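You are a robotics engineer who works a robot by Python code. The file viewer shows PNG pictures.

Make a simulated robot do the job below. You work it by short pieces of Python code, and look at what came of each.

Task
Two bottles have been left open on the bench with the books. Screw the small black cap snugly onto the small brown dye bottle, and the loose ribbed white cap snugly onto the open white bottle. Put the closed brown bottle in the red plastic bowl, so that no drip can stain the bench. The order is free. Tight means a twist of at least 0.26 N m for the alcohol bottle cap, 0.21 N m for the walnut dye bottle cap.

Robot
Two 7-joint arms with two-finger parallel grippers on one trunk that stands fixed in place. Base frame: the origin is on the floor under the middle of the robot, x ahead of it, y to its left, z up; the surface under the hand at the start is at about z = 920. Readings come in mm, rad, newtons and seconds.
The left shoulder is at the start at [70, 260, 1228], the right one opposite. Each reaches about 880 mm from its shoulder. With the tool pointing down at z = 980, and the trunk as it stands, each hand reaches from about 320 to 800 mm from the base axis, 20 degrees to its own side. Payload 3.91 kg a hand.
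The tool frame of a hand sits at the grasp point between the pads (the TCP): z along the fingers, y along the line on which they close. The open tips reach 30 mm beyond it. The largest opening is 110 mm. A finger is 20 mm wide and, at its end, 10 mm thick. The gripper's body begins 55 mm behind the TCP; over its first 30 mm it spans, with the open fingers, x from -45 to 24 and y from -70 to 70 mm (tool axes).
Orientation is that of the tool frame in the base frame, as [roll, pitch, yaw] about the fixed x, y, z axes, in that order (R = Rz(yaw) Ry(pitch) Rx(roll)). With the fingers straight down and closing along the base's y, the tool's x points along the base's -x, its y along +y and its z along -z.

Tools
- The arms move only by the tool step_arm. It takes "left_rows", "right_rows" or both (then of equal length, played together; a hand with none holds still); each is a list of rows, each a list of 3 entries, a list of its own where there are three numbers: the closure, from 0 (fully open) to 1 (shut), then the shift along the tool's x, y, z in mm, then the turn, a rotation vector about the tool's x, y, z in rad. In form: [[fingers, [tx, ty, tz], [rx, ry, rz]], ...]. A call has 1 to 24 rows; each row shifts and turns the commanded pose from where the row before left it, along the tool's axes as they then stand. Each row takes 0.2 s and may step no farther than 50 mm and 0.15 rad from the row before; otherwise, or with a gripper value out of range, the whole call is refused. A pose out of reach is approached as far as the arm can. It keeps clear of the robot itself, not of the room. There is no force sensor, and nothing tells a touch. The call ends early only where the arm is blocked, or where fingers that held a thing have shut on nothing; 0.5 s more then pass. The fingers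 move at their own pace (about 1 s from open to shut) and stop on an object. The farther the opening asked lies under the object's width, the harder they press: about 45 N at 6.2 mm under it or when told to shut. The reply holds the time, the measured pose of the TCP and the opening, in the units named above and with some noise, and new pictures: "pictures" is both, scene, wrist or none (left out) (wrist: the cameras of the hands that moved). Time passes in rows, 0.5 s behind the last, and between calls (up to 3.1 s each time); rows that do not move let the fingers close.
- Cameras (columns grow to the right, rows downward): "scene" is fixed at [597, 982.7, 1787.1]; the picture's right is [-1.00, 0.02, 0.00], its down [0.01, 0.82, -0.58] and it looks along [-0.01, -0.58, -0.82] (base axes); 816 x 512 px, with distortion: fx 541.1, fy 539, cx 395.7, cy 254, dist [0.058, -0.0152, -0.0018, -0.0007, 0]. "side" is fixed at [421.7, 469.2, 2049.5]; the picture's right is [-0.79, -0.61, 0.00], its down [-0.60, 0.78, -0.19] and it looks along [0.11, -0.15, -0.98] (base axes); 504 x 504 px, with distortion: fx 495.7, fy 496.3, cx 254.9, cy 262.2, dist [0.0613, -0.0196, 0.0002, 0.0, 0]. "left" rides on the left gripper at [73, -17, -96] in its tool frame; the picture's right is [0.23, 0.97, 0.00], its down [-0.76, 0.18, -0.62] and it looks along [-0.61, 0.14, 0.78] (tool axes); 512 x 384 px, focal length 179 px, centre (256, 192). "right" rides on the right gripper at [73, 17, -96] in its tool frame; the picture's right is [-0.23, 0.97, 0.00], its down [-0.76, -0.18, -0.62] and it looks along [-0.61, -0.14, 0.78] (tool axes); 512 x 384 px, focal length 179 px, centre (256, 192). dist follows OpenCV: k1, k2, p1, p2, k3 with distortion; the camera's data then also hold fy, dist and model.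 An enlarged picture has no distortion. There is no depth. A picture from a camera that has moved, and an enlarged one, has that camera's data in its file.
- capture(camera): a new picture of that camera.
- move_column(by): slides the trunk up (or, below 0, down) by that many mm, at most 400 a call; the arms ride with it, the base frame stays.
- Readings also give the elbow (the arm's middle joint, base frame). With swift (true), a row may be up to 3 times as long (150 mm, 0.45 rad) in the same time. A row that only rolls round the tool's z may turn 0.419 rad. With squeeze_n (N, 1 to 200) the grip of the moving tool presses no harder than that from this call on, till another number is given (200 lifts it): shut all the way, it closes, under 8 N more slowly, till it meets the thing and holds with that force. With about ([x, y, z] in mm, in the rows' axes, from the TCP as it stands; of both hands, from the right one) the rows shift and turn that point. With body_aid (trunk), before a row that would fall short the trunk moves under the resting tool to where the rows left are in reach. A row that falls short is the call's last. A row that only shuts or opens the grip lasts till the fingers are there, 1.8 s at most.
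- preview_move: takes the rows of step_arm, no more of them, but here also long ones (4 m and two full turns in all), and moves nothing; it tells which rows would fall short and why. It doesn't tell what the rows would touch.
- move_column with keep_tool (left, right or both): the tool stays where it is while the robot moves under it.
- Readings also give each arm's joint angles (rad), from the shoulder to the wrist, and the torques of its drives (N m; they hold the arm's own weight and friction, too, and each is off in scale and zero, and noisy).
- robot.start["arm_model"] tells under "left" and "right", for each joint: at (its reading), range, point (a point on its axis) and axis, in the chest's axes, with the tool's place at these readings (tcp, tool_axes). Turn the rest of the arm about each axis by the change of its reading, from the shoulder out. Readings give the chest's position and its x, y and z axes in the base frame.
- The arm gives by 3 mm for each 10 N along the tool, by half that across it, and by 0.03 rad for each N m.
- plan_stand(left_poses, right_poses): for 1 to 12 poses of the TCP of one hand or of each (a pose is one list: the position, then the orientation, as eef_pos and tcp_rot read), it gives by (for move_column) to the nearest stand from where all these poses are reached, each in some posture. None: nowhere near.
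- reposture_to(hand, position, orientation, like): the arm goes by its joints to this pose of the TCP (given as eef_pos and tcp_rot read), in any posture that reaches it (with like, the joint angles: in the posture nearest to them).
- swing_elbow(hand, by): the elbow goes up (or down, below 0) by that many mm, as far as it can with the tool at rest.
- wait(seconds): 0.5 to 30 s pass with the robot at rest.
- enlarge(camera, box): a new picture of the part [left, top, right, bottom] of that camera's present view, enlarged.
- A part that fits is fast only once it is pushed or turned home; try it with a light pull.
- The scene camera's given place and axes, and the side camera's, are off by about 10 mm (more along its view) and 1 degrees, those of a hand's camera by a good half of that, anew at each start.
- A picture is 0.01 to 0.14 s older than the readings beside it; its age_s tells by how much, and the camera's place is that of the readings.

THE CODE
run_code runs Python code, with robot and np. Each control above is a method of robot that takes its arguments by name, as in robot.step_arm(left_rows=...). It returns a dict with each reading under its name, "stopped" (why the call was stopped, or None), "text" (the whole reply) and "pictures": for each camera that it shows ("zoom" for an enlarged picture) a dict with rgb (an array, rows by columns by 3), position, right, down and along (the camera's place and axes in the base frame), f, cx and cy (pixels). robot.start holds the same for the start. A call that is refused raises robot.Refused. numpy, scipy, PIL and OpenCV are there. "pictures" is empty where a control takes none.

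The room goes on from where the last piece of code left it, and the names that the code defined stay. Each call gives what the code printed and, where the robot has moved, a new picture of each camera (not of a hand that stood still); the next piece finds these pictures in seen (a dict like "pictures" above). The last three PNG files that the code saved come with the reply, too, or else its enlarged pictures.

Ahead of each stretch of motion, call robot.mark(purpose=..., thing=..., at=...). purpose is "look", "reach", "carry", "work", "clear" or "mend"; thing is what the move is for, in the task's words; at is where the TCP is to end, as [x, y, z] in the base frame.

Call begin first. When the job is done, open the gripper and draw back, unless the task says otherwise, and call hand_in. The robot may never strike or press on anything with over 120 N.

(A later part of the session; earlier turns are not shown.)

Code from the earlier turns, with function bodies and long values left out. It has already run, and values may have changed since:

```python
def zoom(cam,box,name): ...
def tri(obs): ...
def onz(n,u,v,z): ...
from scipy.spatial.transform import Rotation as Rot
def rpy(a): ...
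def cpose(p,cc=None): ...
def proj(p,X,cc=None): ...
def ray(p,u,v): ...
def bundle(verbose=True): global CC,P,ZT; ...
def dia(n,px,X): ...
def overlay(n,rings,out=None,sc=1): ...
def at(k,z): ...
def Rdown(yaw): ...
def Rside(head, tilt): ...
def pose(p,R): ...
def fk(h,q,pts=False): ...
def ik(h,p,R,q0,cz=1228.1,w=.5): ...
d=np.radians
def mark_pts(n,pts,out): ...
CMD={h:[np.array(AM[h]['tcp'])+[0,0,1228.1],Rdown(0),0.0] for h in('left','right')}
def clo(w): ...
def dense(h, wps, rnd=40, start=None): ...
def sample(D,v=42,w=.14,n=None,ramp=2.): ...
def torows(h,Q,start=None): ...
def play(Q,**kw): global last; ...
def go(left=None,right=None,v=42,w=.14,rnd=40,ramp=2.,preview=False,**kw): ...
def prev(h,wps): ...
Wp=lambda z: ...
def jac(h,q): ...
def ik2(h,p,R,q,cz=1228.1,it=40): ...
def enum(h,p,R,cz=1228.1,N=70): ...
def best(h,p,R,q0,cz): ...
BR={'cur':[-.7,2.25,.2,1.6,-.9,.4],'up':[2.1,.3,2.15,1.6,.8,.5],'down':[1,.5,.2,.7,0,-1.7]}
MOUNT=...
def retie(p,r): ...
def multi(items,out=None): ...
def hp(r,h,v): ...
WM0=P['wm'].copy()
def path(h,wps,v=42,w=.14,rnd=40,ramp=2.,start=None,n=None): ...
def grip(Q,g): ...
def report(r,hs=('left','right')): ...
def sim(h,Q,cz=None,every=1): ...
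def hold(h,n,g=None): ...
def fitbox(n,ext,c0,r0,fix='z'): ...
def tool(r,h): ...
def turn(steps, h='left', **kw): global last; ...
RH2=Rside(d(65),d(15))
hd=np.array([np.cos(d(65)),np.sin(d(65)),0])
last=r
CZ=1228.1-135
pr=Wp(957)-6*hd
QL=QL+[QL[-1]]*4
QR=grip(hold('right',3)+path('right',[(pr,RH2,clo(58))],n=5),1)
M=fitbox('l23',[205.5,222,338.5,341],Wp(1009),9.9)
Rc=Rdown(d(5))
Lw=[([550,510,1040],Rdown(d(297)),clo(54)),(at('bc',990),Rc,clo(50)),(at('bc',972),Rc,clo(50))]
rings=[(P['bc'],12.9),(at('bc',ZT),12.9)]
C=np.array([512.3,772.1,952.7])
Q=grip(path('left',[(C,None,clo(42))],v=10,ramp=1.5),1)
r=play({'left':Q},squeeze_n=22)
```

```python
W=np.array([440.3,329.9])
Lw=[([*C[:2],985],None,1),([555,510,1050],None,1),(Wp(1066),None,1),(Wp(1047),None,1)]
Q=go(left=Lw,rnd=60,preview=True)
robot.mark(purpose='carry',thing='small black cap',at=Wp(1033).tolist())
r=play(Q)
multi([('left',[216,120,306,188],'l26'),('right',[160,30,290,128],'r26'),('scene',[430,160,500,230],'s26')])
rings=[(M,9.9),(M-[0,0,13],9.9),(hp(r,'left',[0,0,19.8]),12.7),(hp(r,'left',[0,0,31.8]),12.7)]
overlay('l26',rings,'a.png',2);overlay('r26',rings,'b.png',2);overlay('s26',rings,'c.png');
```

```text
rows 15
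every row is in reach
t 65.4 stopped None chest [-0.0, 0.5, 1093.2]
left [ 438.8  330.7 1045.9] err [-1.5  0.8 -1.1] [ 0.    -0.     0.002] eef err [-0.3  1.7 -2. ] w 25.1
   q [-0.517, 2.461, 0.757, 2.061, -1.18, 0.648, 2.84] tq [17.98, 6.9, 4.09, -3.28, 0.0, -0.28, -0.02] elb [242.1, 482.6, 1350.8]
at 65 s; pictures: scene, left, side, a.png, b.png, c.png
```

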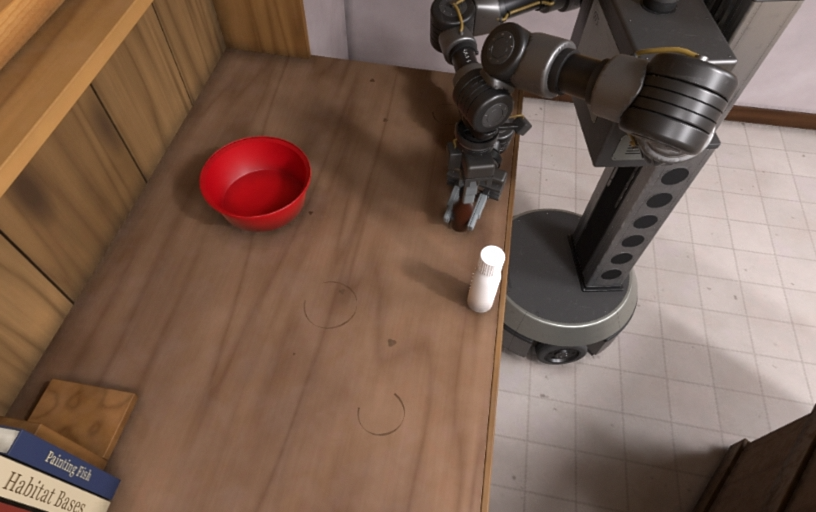

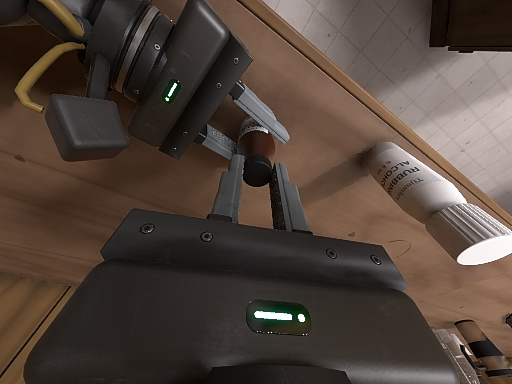

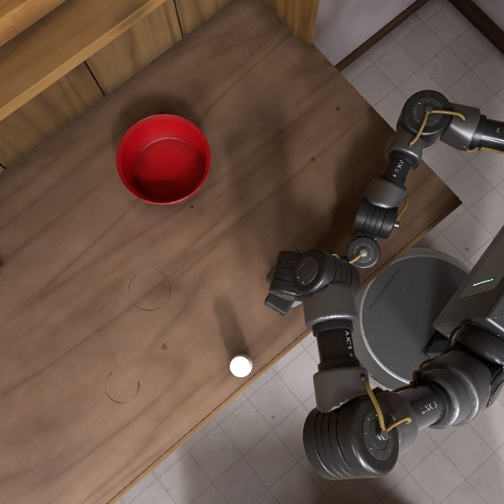

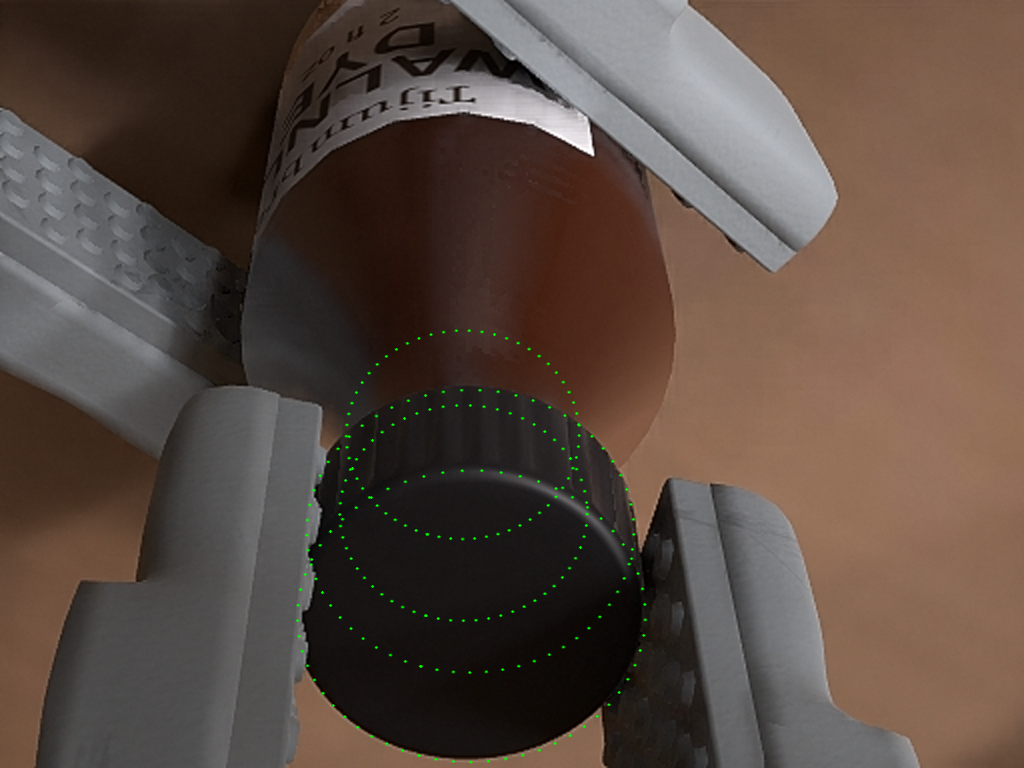

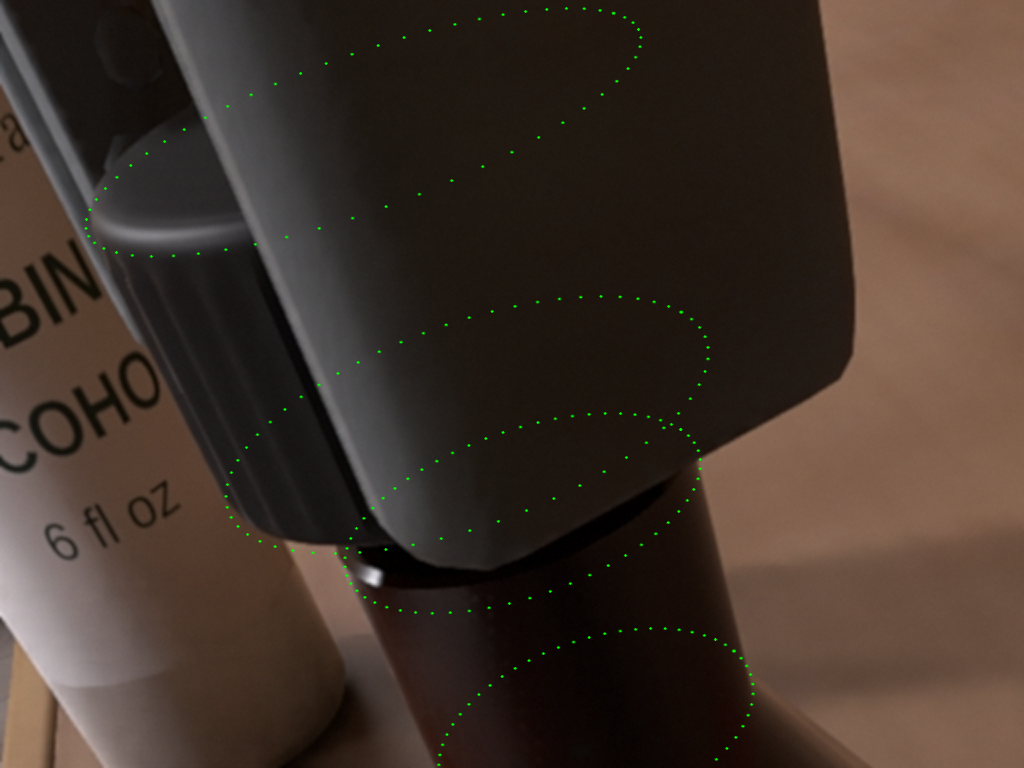

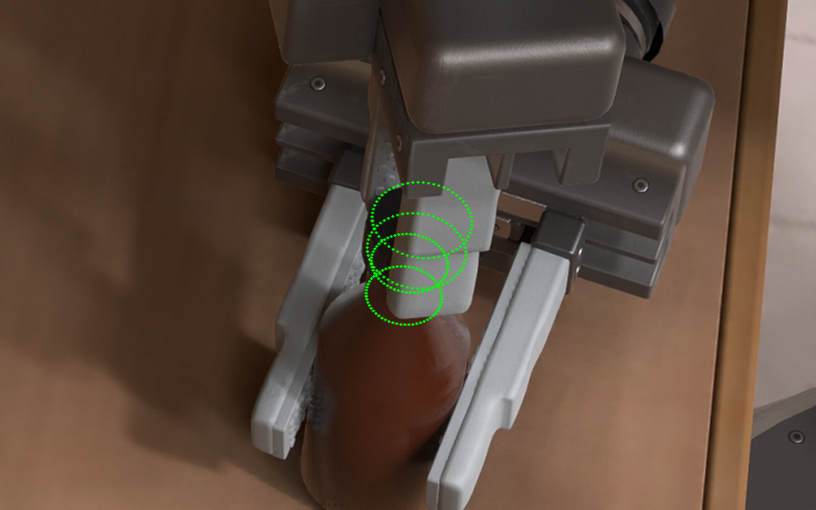

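```python
multi([('left',[10,60,170,180],'l27')])
Mo,Rm=MOUNT['right'];cube=[Mo+Rm@np.array([a*14,b*14,-c*26]) for a in(-1,1) for b in(-1,1) for c in(0,1)]
X=np.array([hp(last,'right',v) for v in cube]);mark_pts('l27',X,'d.png')
print(np.c_[np.linalg.norm(X[:,:2]-W,axis=1),X[:,2]])
W=np.array([441.0,329.8])
r=go(left=[(Wp(1044),None,1),(Wp(1038),None,1)],v=5,ramp=1,rnd=1)
if tool(r,'left')[0][2]<1038:
    r=go(left=[(Wp(1034),None,1)],v=4,ramp=1)
report(r,['right'])
multi([('left',[216,120,306,188],'l28'),('right',[160,30,290,128],'r28')])
```

```text
[[  68.218 1064.199]
 [  84.117 1084.635]
 [  90.334 1048.035]
 [ 106.033 1068.47 ]
 [  76.896 1058.012]
 [  92.667 1078.447]
 [  96.02  1041.848]
 [ 112.048 1062.283]]
rows 3
t 66.3 stopped None chest [-0.1, 0.2, 1093.2]
left [ 440.2  331.1 1037.3] err [-0.8  1.3 -0.7] [0.002 0.001 0.001] eef err [ 0.3  1.5 -0.4] w 25.1
   q [-0.534, 2.459, 0.752, 2.068, -1.168, 0.627, 2.847] tq [17.87, 6.62, 3.91, -3.36, 0.0, -0.29, -0.05] elb [248.2, 482.6, 1346.9]
rows 2
t 66.9 stopped None chest [-0.5, -0.0, 1093.3]
left [ 440.8  330.5 1035.3] err [-0.2  0.7  1.3] [-0.002 -0.002 -0.001] eef err [-0.5  1.3  2. ] w 25.1
   q [-0.538, 2.456, 0.752, 2.07, -1.162, 0.621, 2.848] tq [14.86, 7.13, 2.95, -2.57, -0.06, -0.49, 0.0] elb [245.2, 480.7, 1345.8]
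t 66.9 stopped None chest [-0.5, -0.0, 1093.3]
right [437.6 324.9 956.7] err [ 1.  -0.1 -0.3] [ 0.004 -0.    -0.   ] eef err [1.  0.4 0. ] w 38.7
   q [1.48, -0.241, -1.719, 1.639, -0.143, -0.745, -1.461] tq [14.28, -2.12, 7.32, 0.87, 2.32, 0.08, 0.0] elb [428.5, -138.5, 1055.7]
at 67 s; pictures: scene, left, side, d.png, l28.png, r28.png
```

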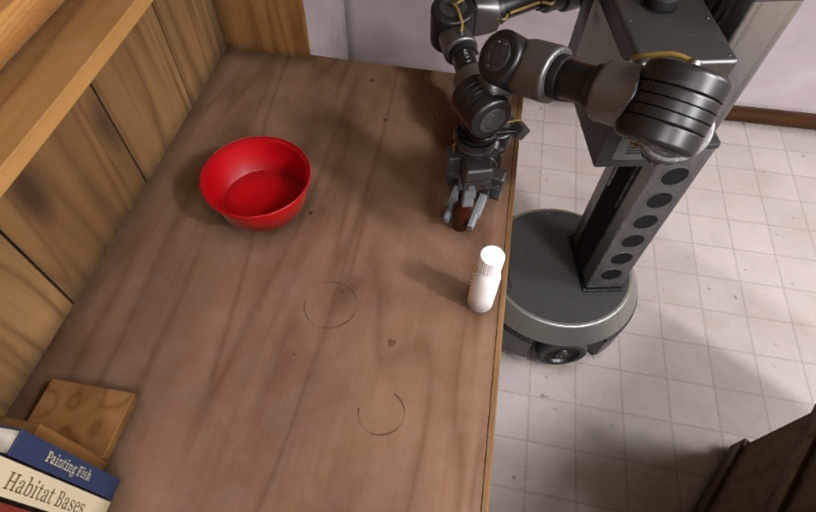

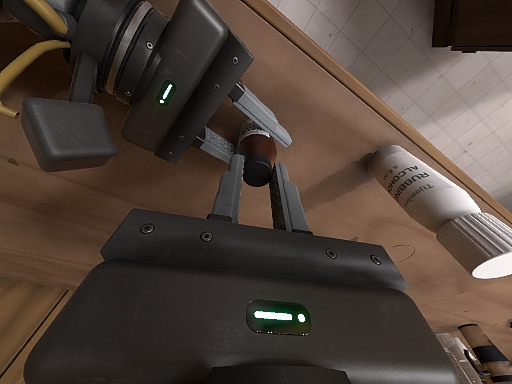

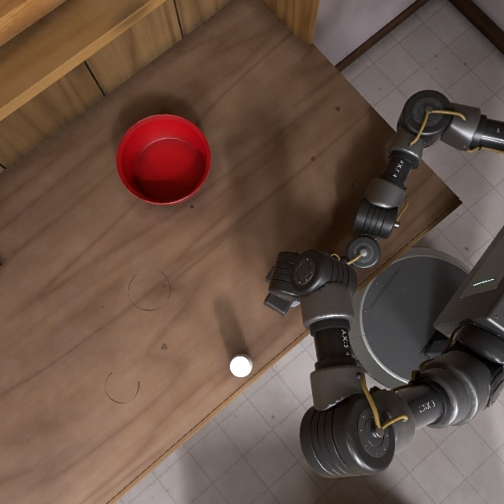

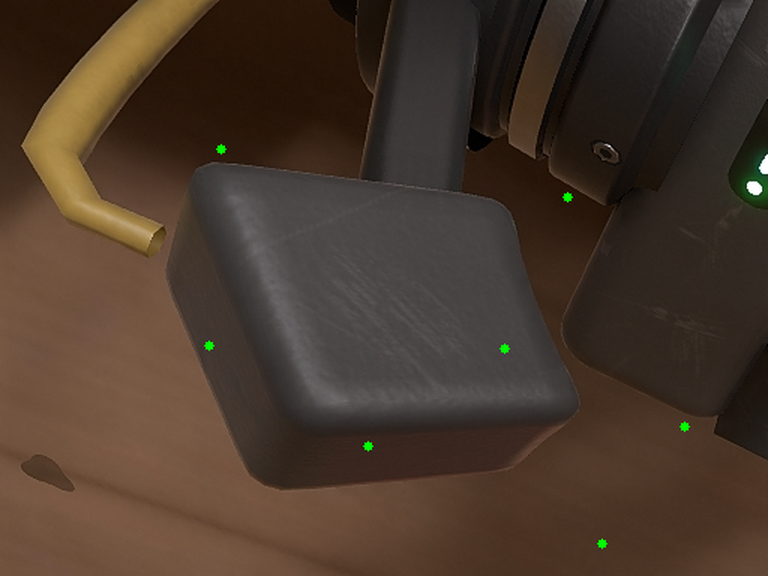

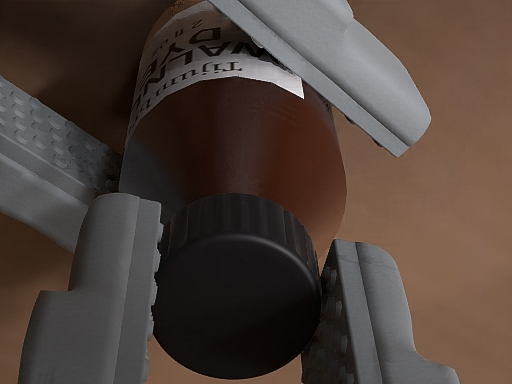

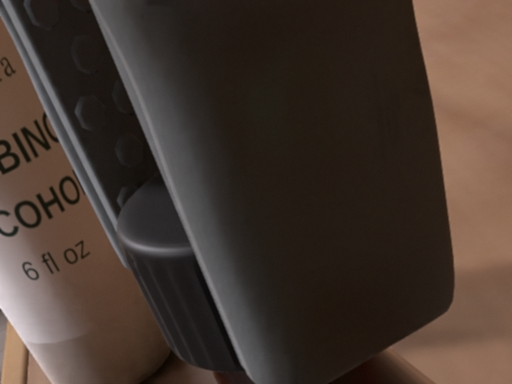

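```python
robot.mark(purpose='work',thing='small black cap',at=Wp(1032).tolist())
r=turn([(.6,.15)]+[(0,.33)]*10)
multi([('left',[216,120,306,188],'l29'),('right',[140,40,340,190],'r29'),('scene',[430,160,500,230],'s29')])
```

```text
t 69.5 stopped None chest [-0.3, 0.2, 1093.7]
left [ 440.3  331.4 1032.7] err [-0.7  1.6 -0.7] [-0.002 -0.    -0.001] eef err [-0.4  0.9 -1. ] w 25.1
   q [-0.55, 2.447, 0.766, 2.073, -1.175, 0.613, -0.602] tq [17.5, 7.38, 3.24, -2.54, -0.32, -0.24, -0.09] elb [246.7, 484.8, 1341.7]
right [437.1 325.5 957.7] err [0.4 0.4 0.7] [ 0.003 -0.002 -0.001] eef err [0.8 0.8 0.1] w 38.7
   q [1.482, -0.243, -1.717, 1.639, -0.147, -0.747, -1.459] tq [14.46, -1.34, 7.2, 0.26, 2.25, -0.31, 0.02] elb [427.5, -137.7, 1057.4]
at 69 s; pictures: scene, left, side, l29.png, r29.png, s29.png
```

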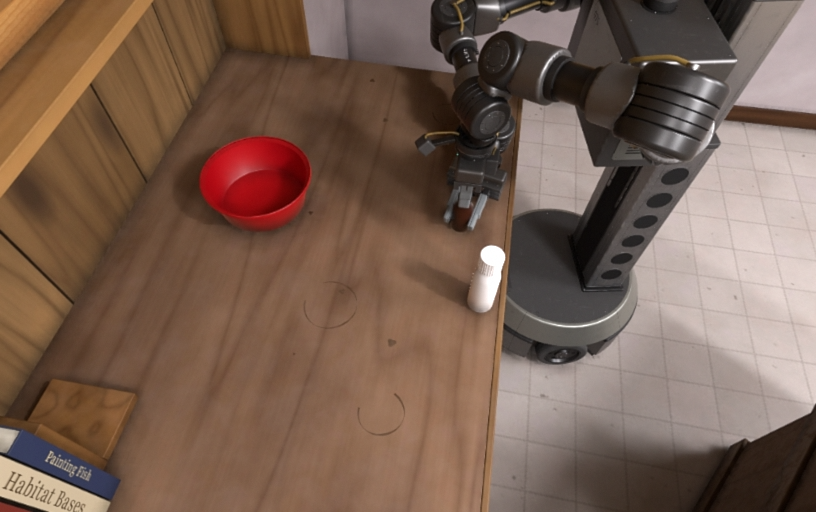

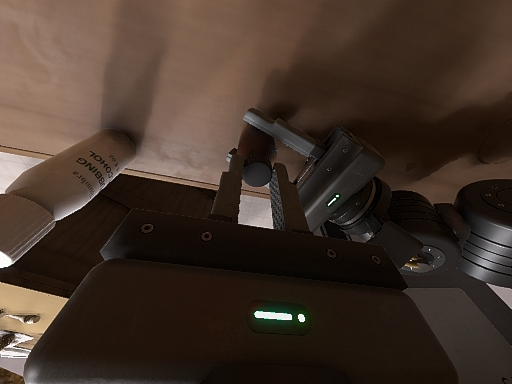

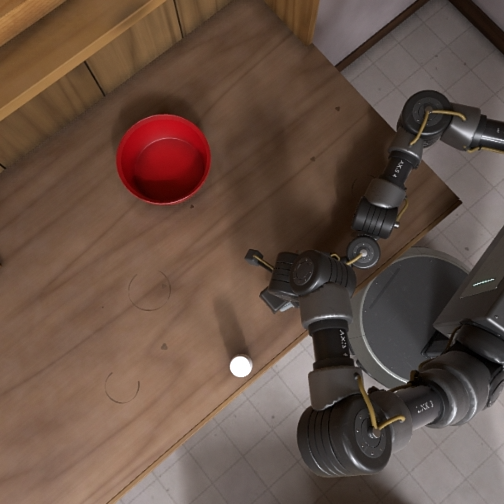

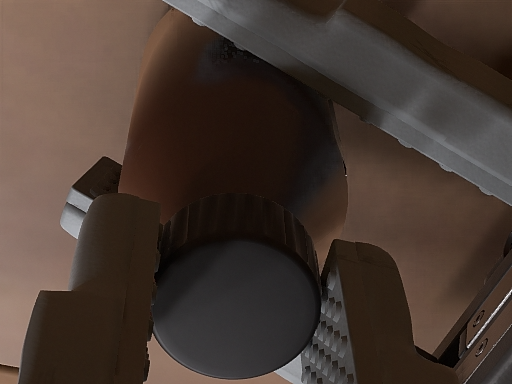

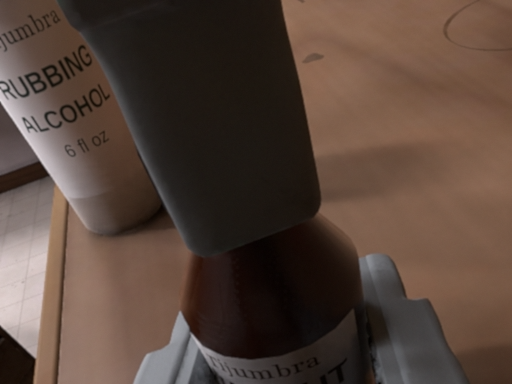

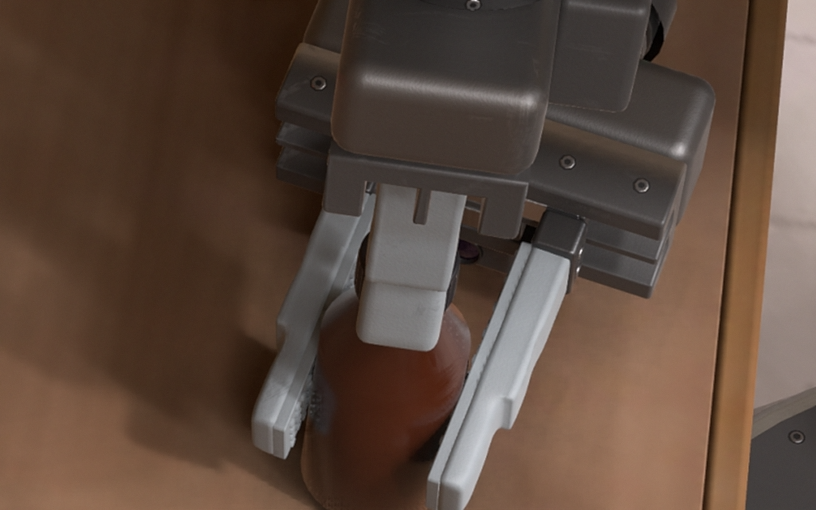

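```python
r=turn([(1.3,.15)]+[(0,.33)]*3+[(0,.2)])
for i in range(3):
    if r['left_joint torques'][6]<-.3 or r['stopped']: break
    r=turn([(.2,.15),(0,.18)])
multi([('left',[216,120,306,188],'l30'),('right',[140,40,340,190],'r30'),('scene',[430,160,500,230],'s30')])
```

```text
t 70.8 stopped None chest [-0.4, 0.1, 1093.3]
left [ 440.4  330.8 1032. ] err [-0.6  1.  -0.1] [-0.004 -0.001  0.01 ] eef err [-1.   2.1  0.1] w 25.3
   q [-0.546, 2.45, 0.756, 2.075, -1.162, 0.613, -1.927] tq [17.48, 7.45, 3.57, -2.87, 0.18, -0.15, -0.49] elb [246.9, 485.6, 1344.3]
right [437.1 325.3 957.4] err [0.4 0.2 0.4] [ 0.003 -0.001 -0.013] eef err [0.7 0.4 0.1] w 38.7
   q [1.48, -0.246, -1.716, 1.641, -0.15, -0.764, -1.454] tq [14.33, -1.0, 7.21, 0.61, 1.87, 0.11, -0.09] elb [430.9, -138.8, 1058.6]
at 71 s; pictures: scene, left, side, l30.png, r30.png, s30.png
```

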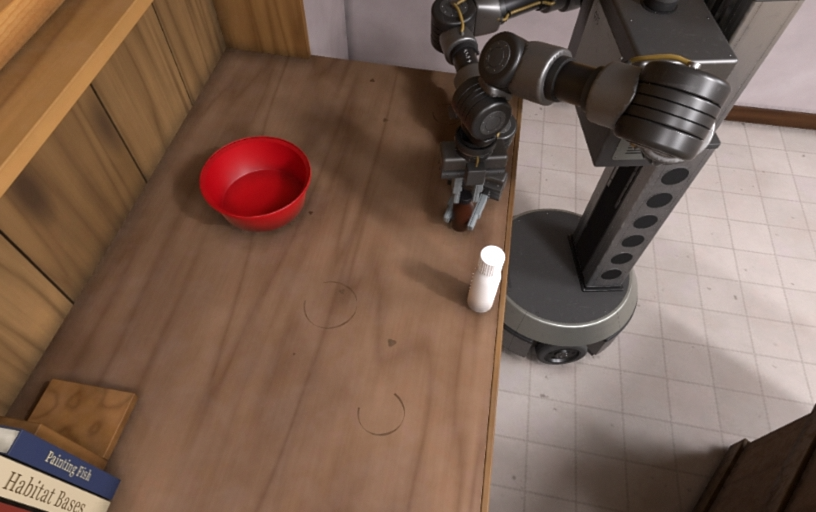

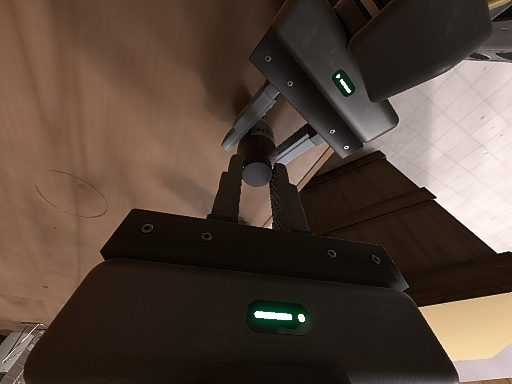

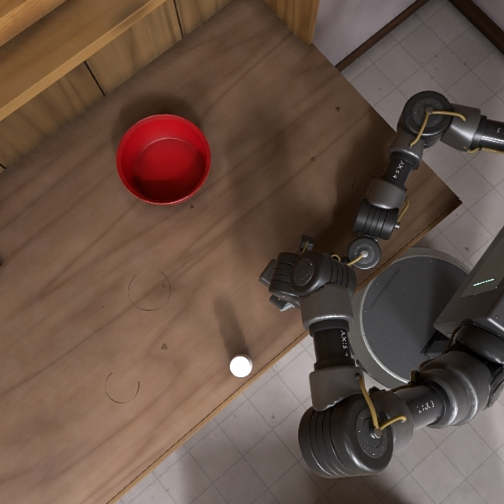

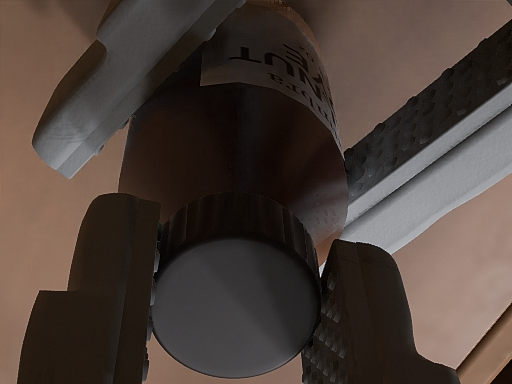

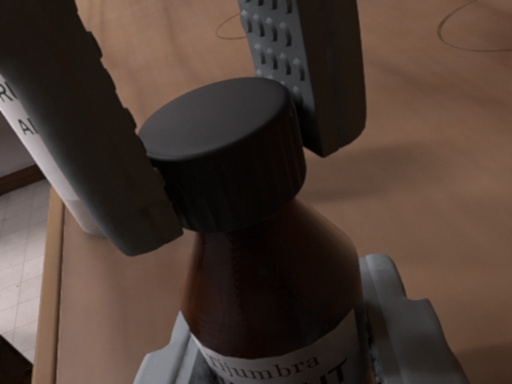

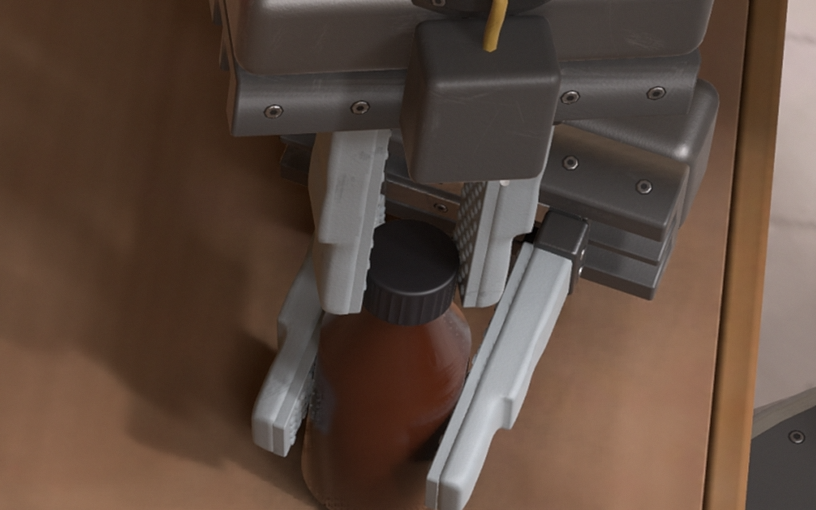

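```python
B=tri([('sbowl',409,241),('dbowl',245,249)])[0];print('bowl',B)
overlay('dbowl',[(B,107),([*B[:2],ZT+3],80)],'a.png');overlay('sbowl',[(B,107),([*B[:2],ZT+3],80)],'b.png')
q0=last['left_joint angles']
for tgt in([843,256],[825,272],[810,285]):
  for tilt in(30,40,50):
    print(tgt,tilt,np.array([best('left',np.array([*tgt,1005])-12*Rside(d(h),d(tilt))[:,2],Rside(d(h),d(tilt)),[-.9,2.45,.2,1,-.5,.2],CZ)[0] for h in(-25,-35,-45,-55,-65)]))
for tilt in(30,40,50):
    print('W',tilt,np.array([best('left',Wp(1005)-12*Rside(d(h),d(tilt))[:,2],Rside(d(h),d(tilt)),q0,CZ)[0] for h in(-25,-35,-45,-60,-90,-120,-140)]))
```

```text
bowl [843.016 255.746 990.644]
[843, 256] 30 [-0.08 -0.09 -0.15 -0.3    nan]
[843, 256] 40 [-0.14 -0.16 -0.22   nan   nan]
[843, 256] 50 [-0.32 -0.34 -0.39   nan   nan]
[825, 272] 30 [-0.02 -0.04 -0.09 -0.22   nan]
[825, 272] 40 [-0.07 -0.09 -0.13 -0.21   nan]
[825, 272] 50 [-0.22 -0.24 -0.28   nan   nan]
[810, 285] 30 [ 0.02  0.   -0.04 -0.17   nan]
[810, 285] 40 [-0.02 -0.03 -0.07 -0.13   nan]
[810, 285] 50 [-0.13 -0.16 -0.2  -0.25   nan]
W 30 [-0.07  0.    0.11  0.27  0.58  0.32  0.16]
W 40 [-0.03  0.05  0.13  0.28  0.56  0.32 -0.04]
W 50 [0.04  nan 0.16 0.29 0.53 0.32 0.08]
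at 71 s; pictures: a.png, b.png
```

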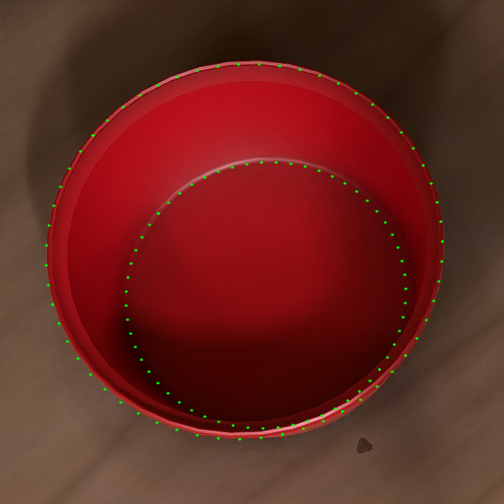

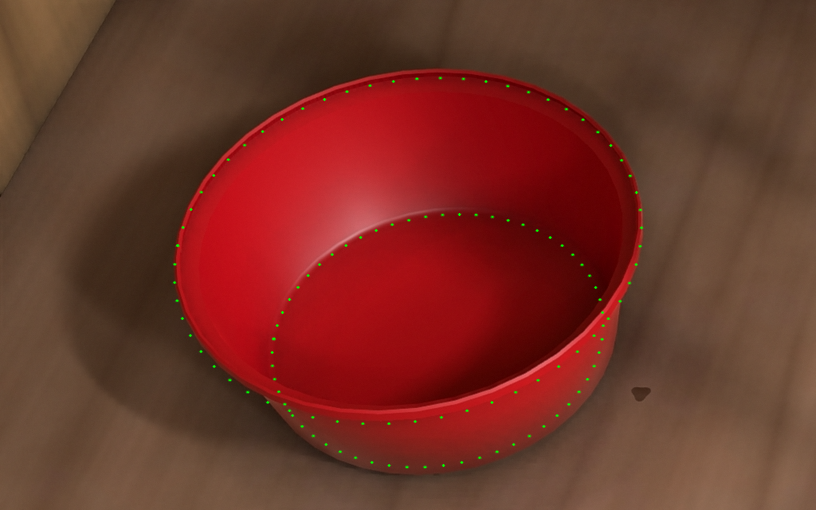

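```python
B=np.array([842.5,254.5,993])
for tilt in(50,60):
    print('W',tilt,np.array([best('left',Wp(985)-10*Rside(d(h),d(tilt))[:,2],Rside(d(h),d(tilt)),BR['up2'],CZ)[0] for h in(-25,-35,-45,-60,-75)]))
    print('Wpre',tilt,np.array([best('left',Wp(1080)-50*Rside(d(h),d(tilt))[:,2],Rside(d(h),d(tilt)),BR['up2'],CZ)[0] for h in(-25,-35,-45,-60,-75)]))
    for z in(985,1085):print('B',tilt,z,np.array([best('left',np.array([835,256,z])-10*Rside(d(h),d(tilt))[:,2],Rside(d(h),d(tilt)),BR['up2'],CZ)[0] for h in(0,-15,-25,-35,-45)]))
Rg=Rside(d(-55),d(55))
def full(p,R,q):
    m,q6=best('left',p,R,q,CZ);qq,e=ik2('left',np.array(p,float),R,np.r_[q6,0],CZ,200)
    T,RT=fk('left',np.r_[q6,0]);a=Rot.from_matrix(RT.T@R).as_rotvec()[2]
    return m,np.r_[q6,-a]
for pa,pb in[([440,330,1140],[440,330,1140]),([520,330,1140],[480,330,1140])]:
    ma,qa=full(pa,Rside(d(-70),d(70)),q0);mb,qb=full(pb,Rg,BR['up2']);print(ma,qa,mb,qb)
    for t in np.linspace(0,1,9):
        T,RT,L,A=fk('left',qa+(qb-qa)*t,True);print((T+[0,0,CZ]).round(0),RT[:,2].round(2),(L[3]+[0,0,CZ]).round(0),(L[5]+[0,0,CZ]).round(0))
```

```text
W 50 [0.01 0.08 0.15 0.28 0.41]
Wpre 50 [0.11 0.19 0.26 0.29 0.31]
B 50 985 [0.55 0.61 0.6  0.46 0.23]
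B 50 1085 [0.41 0.41 0.3  0.12  nan]
W 60 [0.09 0.14 0.19 0.29 0.39]
Wpre 60 [0.18 0.2  0.22 0.24 0.25]
B 60 985 [-0.01  0.04 -0.02 -0.15   nan]
B 60 1085 [-0.42 -0.36   nan   nan   nan]
0.28 [-0.367  2.284  0.848  1.919 -1.184  0.847 -1.706] 0.3 [ 2.671  1.125 -2.012  2.063 -1.17   0.641 -1.348]
[ 440.  330. 1140.] [ 0.12 -0.32 -0.94] [ 184.  531. 1333.] [ 418.  391. 1319.]
[ 408.  420. 1157.] [ 0.29 -0.35 -0.89] [  95.  571. 1310.] [ 353.  486. 1326.]
[ 380.  474. 1141.] [ 0.4  -0.43 -0.81] [  37.  603. 1252.] [ 303.  555. 1294.]
[ 374.  486. 1109.] [ 0.45 -0.54 -0.71] [  24.  626. 1184.] [ 288.  589. 1244.]
[ 391.  462. 1085.] [ 0.44 -0.65 -0.62] [  50.  637. 1131.] [ 308.  586. 1203.]
[ 416.  415. 1080.] [ 0.37 -0.72 -0.59] [ 100.  638. 1111.] [ 347.  552. 1191.]
[ 435.  365. 1091.] [ 0.29 -0.72 -0.63] [ 150.  629. 1131.] [ 379.  502. 1210.]
[ 442.  332. 1112.] [ 0.27 -0.64 -0.72] [ 178.  612. 1185.] [ 391.  453. 1249.]
[ 440.  330. 1140.] [ 0.33 -0.47 -0.82] [ 167.  589. 1255.] [ 378.  419. 1296.]
0.16 [-0.607  2.407  0.965  1.583 -1.307  0.828 -1.93 ] 0.35 [ 2.615  1.048 -2.065  1.934 -1.114  0.632 -1.419]
[ 520.  330. 1140.] [ 0.12 -0.32 -0.94] [ 254.  495. 1328.] [ 498.  391. 1319.]
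[ 470.  457. 1178.] [ 0.32 -0.28 -0.9 ] [ 145.  547. 1330.] [ 409.  511. 1350.]
[ 414.  540. 1163.] [ 0.46 -0.33 -0.83] [  63.  590. 1281.] [ 328.  603. 1320.]
[ 392.  566. 1114.] [ 0.52 -0.45 -0.72] [  29.  620. 1206.] [ 293.  651. 1252.]
[ 411.  537. 1069.] [ 0.51 -0.59 -0.62] [  48.  636. 1139.] [ 314.  649. 1188.]
[ 449.  471. 1056.] [ 0.43 -0.7  -0.57] [ 103.  638. 1107.] [ 367.  605. 1163.]
[ 477.  397. 1072.] [ 0.33 -0.73 -0.6 ] [ 164.  626. 1125.] [ 415.  536. 1185.]
[ 486.  343. 1103.] [ 0.28 -0.66 -0.7 ] [ 200.  604. 1186.] [ 434.  467. 1236.]
[ 480.  330. 1140.] [ 0.33 -0.47 -0.82] [ 189.  574. 1270.] [ 418.  419. 1296.]
at 71 s; pictures: none, as the robot has not moved
```

```python
Rg=Rside(d(-58),d(50))
for pa,Ra,pb,Rb_ in[([440,340,1220],Rside(d(-80),d(55)),[420,360,1200],Rg),([410,370,1220],Rside(d(-70),d(55)),[410,370,1190],Rg),([420,350,1200],Rside(d(-85),d(60)),[410,370,1200],Rg)]:
    ma,qa=full(pa,Ra,q0);mb,qb=full(pb,Rb_,BR['up2']);print(ma,qa,mb,qb)
    for t in np.linspace(0,1,9):
        T,RT,L,A=fk('left',qa+(qb-qa)*t,True);print((T+[0,0,CZ]).round(0),RT[:,2].round(2),(L[3]+[0,0,CZ]).round(0),(L[5]+[0,0,CZ]).round(0))
    prev('left',[(Wp(1075),CMD['left'][1]),(pa,Ra)])
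pr=CMD['right'][0]
Rr=[(pr-60*hd+[0,0,12],None,clo(75)),([400,130,1050],Rside(d(55),d(30)),clo(90))]
sim('right',path('right',Rr));prev('right',[(Rr[0][0],RH2),(Rr[1][0],Rr[1][1])])
```

```text
0.3 [-0.292  2.268  0.809  1.674 -1.168  1.134 -1.979] 0.17 [ 2.793  1.158 -1.992  1.92  -1.292  0.804 -1.516]
[ 440.  340. 1220.] [ 0.1  -0.56 -0.82] [ 165.  536. 1336.] [ 421.  447. 1376.]
[ 399.  433. 1230.] [ 0.31 -0.58 -0.76] [  78.  574. 1307.] [ 340.  542. 1374.]
[ 365.  492. 1208.] [ 0.43 -0.62 -0.65] [  25.  604. 1247.] [ 283.  611. 1331.]
[ 359.  511. 1170.] [ 0.47 -0.7  -0.54] [  15.  626. 1180.] [ 269.  643. 1273.]
[ 377.  491. 1142.] [ 0.44 -0.77 -0.46] [  43.  637. 1129.] [ 294.  639. 1229.]
[ 403.  448. 1136.] [ 0.35 -0.82 -0.45] [  92.  638. 1113.] [ 336.  604. 1221.]
[ 422.  399. 1148.] [ 0.28 -0.81 -0.52] [ 139.  631. 1136.] [ 370.  553. 1247.]
[ 428.  365. 1171.] [ 0.27 -0.72 -0.65] [ 160.  616. 1190.] [ 377.  501. 1294.]
[ 420.  360. 1200.] [ 0.34 -0.55 -0.77] [ 142.  595. 1256.] [ 355.  464. 1346.]
every row is in reach
0.36 [-0.071  2.203  0.627  1.79  -1.103  1.087 -1.795] 0.15 [ 2.819  1.201 -2.007  1.951 -1.318  0.802 -1.536]
[ 410.  370. 1220.] [ 0.2  -0.54 -0.82] [ 112.  554. 1329.] [ 373.  472. 1376.]
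[ 376.  444. 1217.] [ 0.36 -0.57 -0.74] [  43.  586. 1285.] [ 308.  552. 1358.]
[ 354.  486. 1191.] [ 0.45 -0.63 -0.63] [  10.  611. 1224.] [ 269.  606. 1312.]
[ 355.  494. 1159.] [ 0.46 -0.71 -0.53] [  13.  629. 1163.] [ 267.  628. 1261.]
[ 374.  472. 1138.] [ 0.42 -0.78 -0.47] [  45.  638. 1123.] [ 294.  620. 1228.]
[ 396.  435. 1135.] [ 0.34 -0.81 -0.48] [  91.  638. 1113.] [ 331.  588. 1225.]
[ 412.  396. 1146.] [ 0.28 -0.79 -0.55] [ 131.  632. 1137.] [ 358.  545. 1249.]
[ 417.  370. 1165.] [ 0.28 -0.7  -0.66] [ 149.  620. 1185.] [ 364.  503. 1290.]
[ 410.  370. 1190.] [ 0.34 -0.55 -0.77] [ 134.  603. 1244.] [ 345.  474. 1336.]
every row is in reach
0.27 [-0.233  2.295  0.702  1.738 -1.196  1.15  -2.112] 0.14 [ 2.831  1.182 -2.008  1.924 -1.33   0.819 -1.546]
[ 420.  350. 1200.] [ 0.04 -0.5  -0.87] [ 154.  530. 1346.] [ 412.  445. 1365.]
[ 379.  438. 1211.] [ 0.26 -0.54 -0.8 ] [  66.  569. 1313.] [ 330.  540. 1364.]
[ 347.  492. 1190.] [ 0.39 -0.61 -0.69] [  13.  601. 1250.] [ 273.  608. 1322.]
[ 342.  508. 1155.] [ 0.44 -0.69 -0.57] [   4.  624. 1181.] [ 259.  640. 1264.]
[ 362.  490. 1130.] [ 0.41 -0.77 -0.49] [  34.  636. 1129.] [ 284.  636. 1223.]
[ 389.  450. 1126.] [ 0.33 -0.82 -0.47] [  83.  639. 1112.] [ 326.  605. 1216.]
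[ 410.  405. 1141.] [ 0.26 -0.8  -0.54] [ 130.  633. 1134.] [ 360.  557. 1243.]
[ 417.  374. 1168.] [ 0.26 -0.71 -0.65] [ 151.  619. 1187.] [ 367.  509. 1292.]
[ 410.  370. 1200.] [ 0.34 -0.55 -0.77] [ 134.  599. 1251.] [ 345.  474. 1346.]
every row is in reach
0 [435. 321. 958.] [ 1.48 -0.23 -1.72  1.66 -0.15 -0.76 -1.45] [ 429. -143. 1057.]
1 [430. 310. 960.] [ 1.49 -0.21 -1.71  1.71 -0.16 -0.78 -1.45] [ 432. -152. 1059.]
2 [423. 296. 963.] [ 1.49 -0.18 -1.71  1.78 -0.17 -0.82 -1.44] [ 436. -164. 1061.]
3 [417. 281. 968.] [ 1.5  -0.15 -1.7   1.84 -0.19 -0.85 -1.42] [ 439. -175. 1063.]
4 [412. 262. 975.] [ 1.52 -0.11 -1.66  1.92 -0.28 -0.89 -1.34] [ 442. -189. 1072.]
5 [408. 228. 993.] [ 1.59 -0.07 -1.56  2.02 -0.61 -0.92 -1.05] [ 445. -202. 1100.]
6 [ 405.  195. 1012.] [ 1.69 -0.06 -1.48  2.11 -0.91 -0.87 -0.71] [ 443. -209. 1142.]
7 [ 403.  162. 1031.] [ 1.81 -0.03 -1.45  2.19 -1.11 -0.78 -0.45] [ 435. -219. 1188.]
8 [ 401.  138. 1046.] [ 1.9   0.   -1.43  2.25 -1.18 -0.68 -0.3 ] [ 426. -230. 1220.]
9 [ 400.  130. 1050.] [ 1.93  0.01 -1.42  2.27 -1.2  -0.65 -0.27] [ 423. -235. 1230.]
every row is in reach
at 71 s; pictures: scene, side
```

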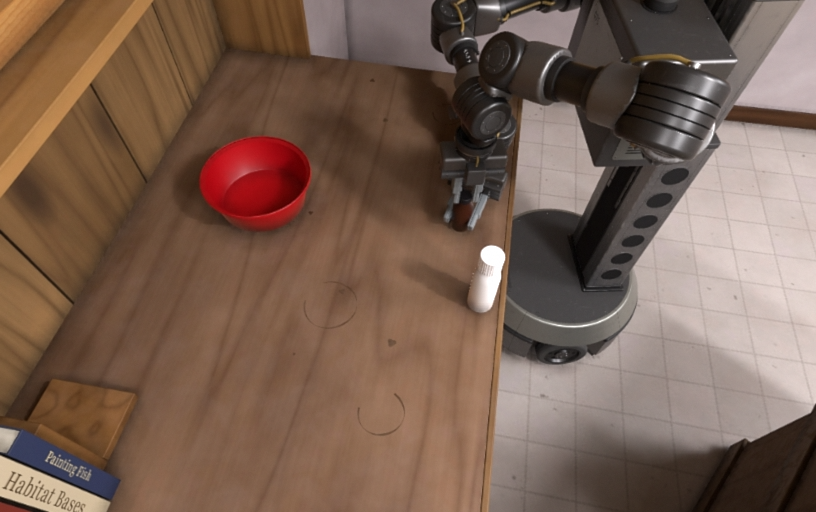

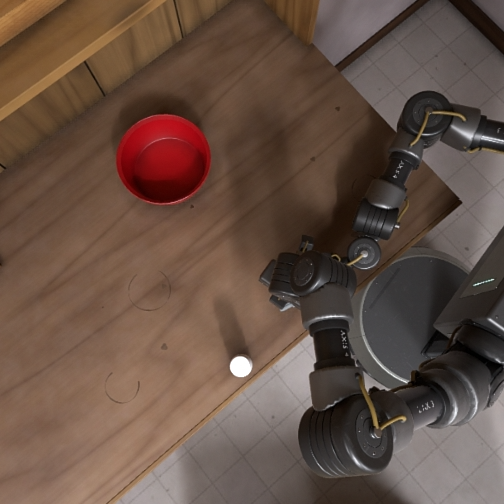

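```python
pa,Ra=np.array([410,370,1232.]),Rside(d(-70),d(55))
robot.mark(purpose='clear',thing='closed brown bottle',at=pa.tolist())
st={h:[CMD[h][0],CMD[h][1],g] for h,g in(('left',clo(60)),('right',clo(75)))}
Lw=[(Wp(1085),None,None),(pa,Ra,clo(72))]
Rr=[(pr-70*hd+[0,0,10],None,None),([400,140,1045],Rside(d(58),d(28)),clo(100))]
prev('left',[(Wp(1085),CMD['left'][1]),(pa,Ra)])
QL=[tuple(st['left'])]+path('left',Lw,n=9,start=st['left'],rnd=25)
QR=[tuple(st['right'])]+path('right',Rr,n=9,start=st['right'],rnd=25)
r=play({'left':QL,'right':QR})
multi([('scene',[430,170,500,240],'s31'),('side',[245,260,329,344],'d31'),('right',[190,50,290,125],'r31')])
rings=[([440,330.6,1012.2],12.7),([440,330.6,975],19.8),([440,330.6,ZT+3],19.8)]
overlay('s31',rings,'a.png');overlay('r31',rings,'b.png');
```

```text
every row is in reach
t 73.9 stopped None chest [-0.7, 0.8, 1093.3]
left [ 409.1  370.8 1231. ] err [-0.9  0.8 -1. ] [-0.002  0.005 -0.001] eef err [-0.9  1.4 -1.9] w 72.9
   q [-0.103, 2.208, 0.696, 1.745, -1.196, 1.103, -1.847] tq [11.05, 13.33, 4.51, -3.49, 0.7, -0.04, -0.08] elb [118.0, 556.9, 1331.8]
right [ 400.   140.5 1045.4] err [0.  0.5 0.4] [ 0.002 -0.002  0.002] eef err [0.3 0.9 0.5] w 99.0
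   q [1.934, 0.035, -1.501, 2.251, -1.019, -0.695, -0.407] tq [13.43, 1.76, 5.8, -2.08, 0.7, -0.97, 0.12] elb [423.9, -243.1, 1228.1]
at 74 s; pictures: scene, right, left, side, r31.png, a.png, b.png
```

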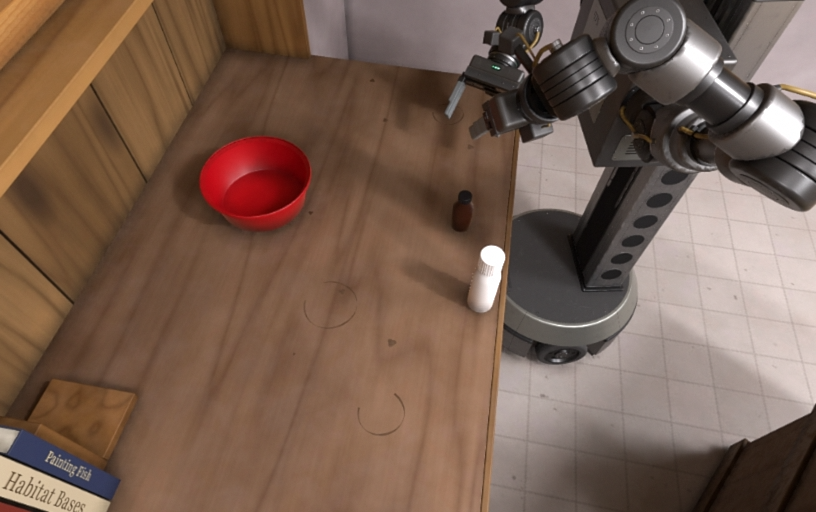

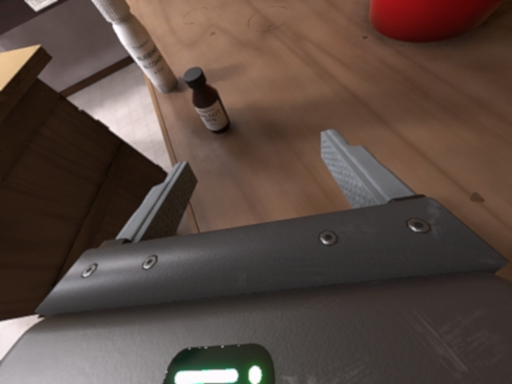

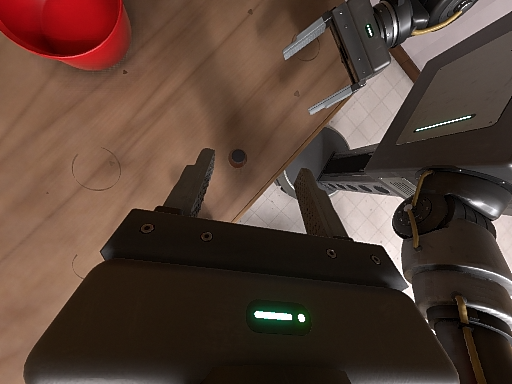

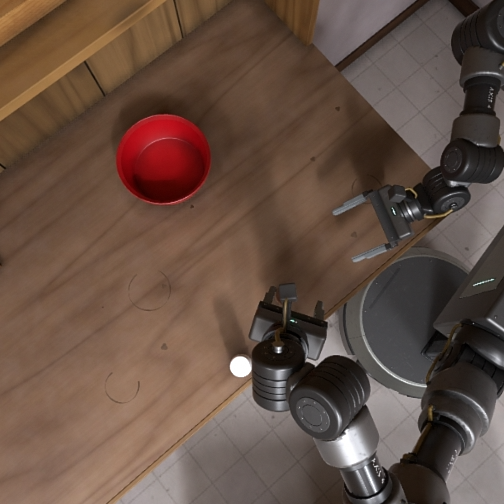

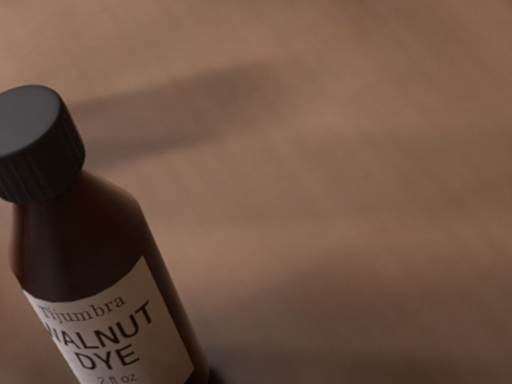

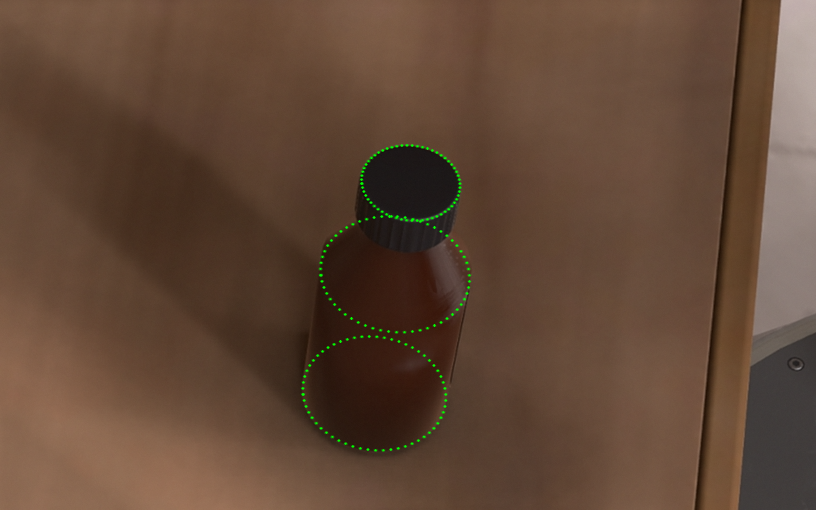

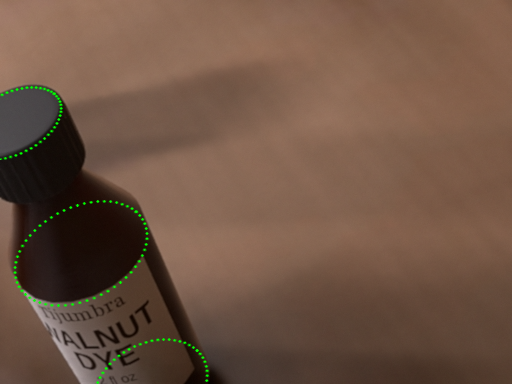

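```python
pb=np.array([412,368,1182.])
mb,qb=full(pb,Rg,BR['up2']);qa=np.array(last['left_joint angles']);print(mb,qb)
print(min(fk('left',qa+(qb-qa)*t)[0][2]+CZ for t in np.linspace(0,1,21)))
W=np.array([440,330.6]);G=Wp(963)-14*Rg[:,2]
robot.mark(purpose='reach',thing='closed brown bottle',at=G.tolist())
ps=pose(pb,Rg)
r=robot.reposture_to(hand='left',position=ps[:3],orientation=ps[3:],like=qb.tolist());last=r
CMD['left']=[pb,Rg,CMD['left'][2]];report(r)
Rf=Rside(d(-15),d(50));F=np.array([841,255,966])-14*Rf[:,2]
prev('left',[(G-45*Rg[:,2]+[0,0,45],Rg),(G,Rg),(G+[0,0,50],Rg),([690,285,1066],Rf),(F+[0,0,90],Rf),(F,Rf)])
sim('left',path('left',[(G-45*Rg[:,2]+[0,0,45],Rg,None),(G,Rg,None),(G+[0,0,50],Rg,None),([690,285,1066],Rf,None),(F+[0,0,90],Rf,None),(F,Rf,None)],rnd=5),every=2)
```

```text
0.17 [ 2.801  1.212 -2.003  1.972 -1.3    0.784 -1.522]
1132.3176402786996
Traceback (most recent call last):
  File "code55", line 7, in <module>
    r=robot.reposture_to(hand='left',position=ps[:3],orientation=ps[3:],like=qb.tolist());last=r
Refused: it found no way there; nothing moved
at 74 s; pictures: scene, side
```

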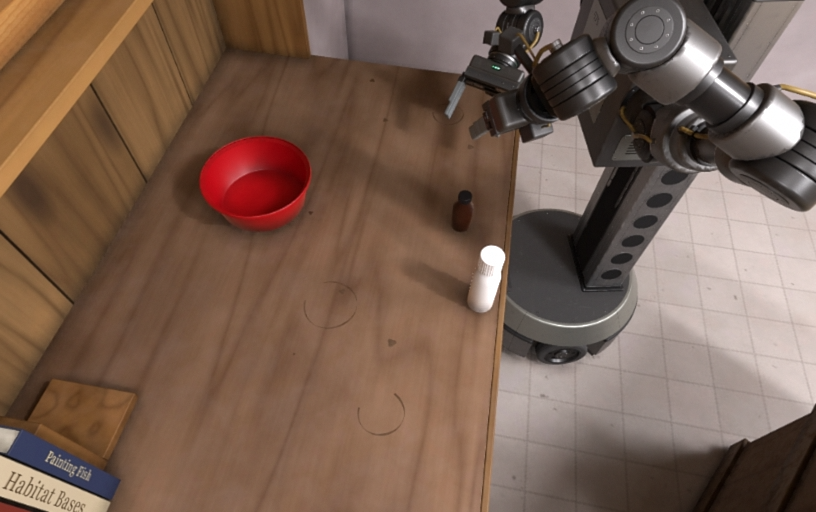

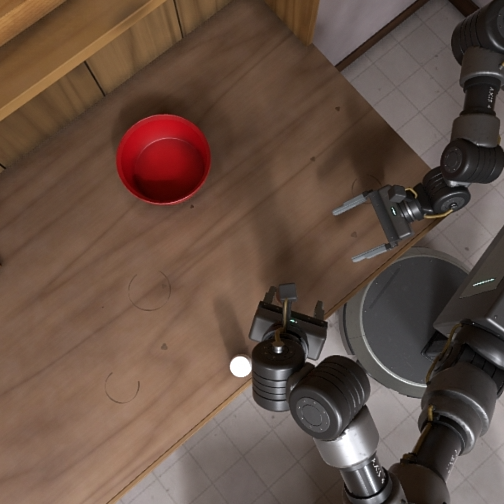

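```python
HP=np.array([[x,y,z] for x in(-10,10) for y in(-50,-36,36,50) for z in(30,0,-30)]+[[x,y,z] for x in(-24,24) for y in(-70,-35,0,35,70) for z in(-55,-100)]+[[-45,y,z] for y in(-18,18) for z in(-55,-80,-110,-150,-190)]+[[90,-17,-100]],float)
def clear(T,RT):
    X=T+HP@RT.T;dr=np.maximum(np.linalg.norm(X[:,:2]-WM0[:2],axis=1)-22,0);dz=np.maximum(X[:,2]-1075,0);return np.hypot(dr,dz).min()
cands=[]
for pb in([412,368,1160],[420,355,1140],[425,345,1110],[430,335,1140],[400,340,1140],[400,380,1130],[425,345,1080]):
    pb=np.array(pb,float);mb,qb=full(pb,Rg,BR['up2'])
    TT=[fk('left',qa+(qb-qa)*t) for t in np.linspace(0,1,31)];X=np.array([t[0] for t in TT])+[0,0,CZ]
    u=(pb-pa)/np.linalg.norm(pb-pa);dev=np.linalg.norm(np.cross(X-pa,u),axis=1).max()
    print(pb,mb,qb,'sink',round(pb[2]-X[:,2].min()),'dev',round(dev),'clr',round(min(clear(t[0]+[0,0,CZ],t[1]) for t in TT)));cands.append((pb,qb))
```

```text
[ 412.  368. 1160.] 0.19 [ 2.774  1.252 -2.008  2.026 -1.273  0.745 -1.508] sink 38 dev 146 clr 21
[ 420.  355. 1140.] 0.26 [ 2.707  1.259 -1.994  2.077 -1.206  0.687 -1.458] sink 28 dev 150 clr 16
[ 425.  345. 1110.] 0.33 [ 2.64   1.281 -2.002  2.142 -1.139  0.611 -1.426] sink 16 dev 151 clr 5
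[ 430.  335. 1140.] 0.32 [ 2.651  1.217 -1.961  2.09  -1.15   0.656 -1.395] sink 28 dev 152 clr 17
[ 400.  340. 1140.] 0.26 [ 2.706  1.28  -1.927  2.167 -1.205  0.687 -1.36 ] sink 23 dev 147 clr 24
[ 400.  380. 1130.] 0.18 [ 2.792  1.337 -2.042  2.095 -1.291  0.712 -1.533] sink 23 dev 139 clr 11
[ 425.  345. 1080.] 0.32 [ 2.5    1.328 -1.907  2.19  -1.142  0.544 -1.44 ] sink 6 dev 149 clr 0
at 74 s; pictures: none, as the robot has not moved
```

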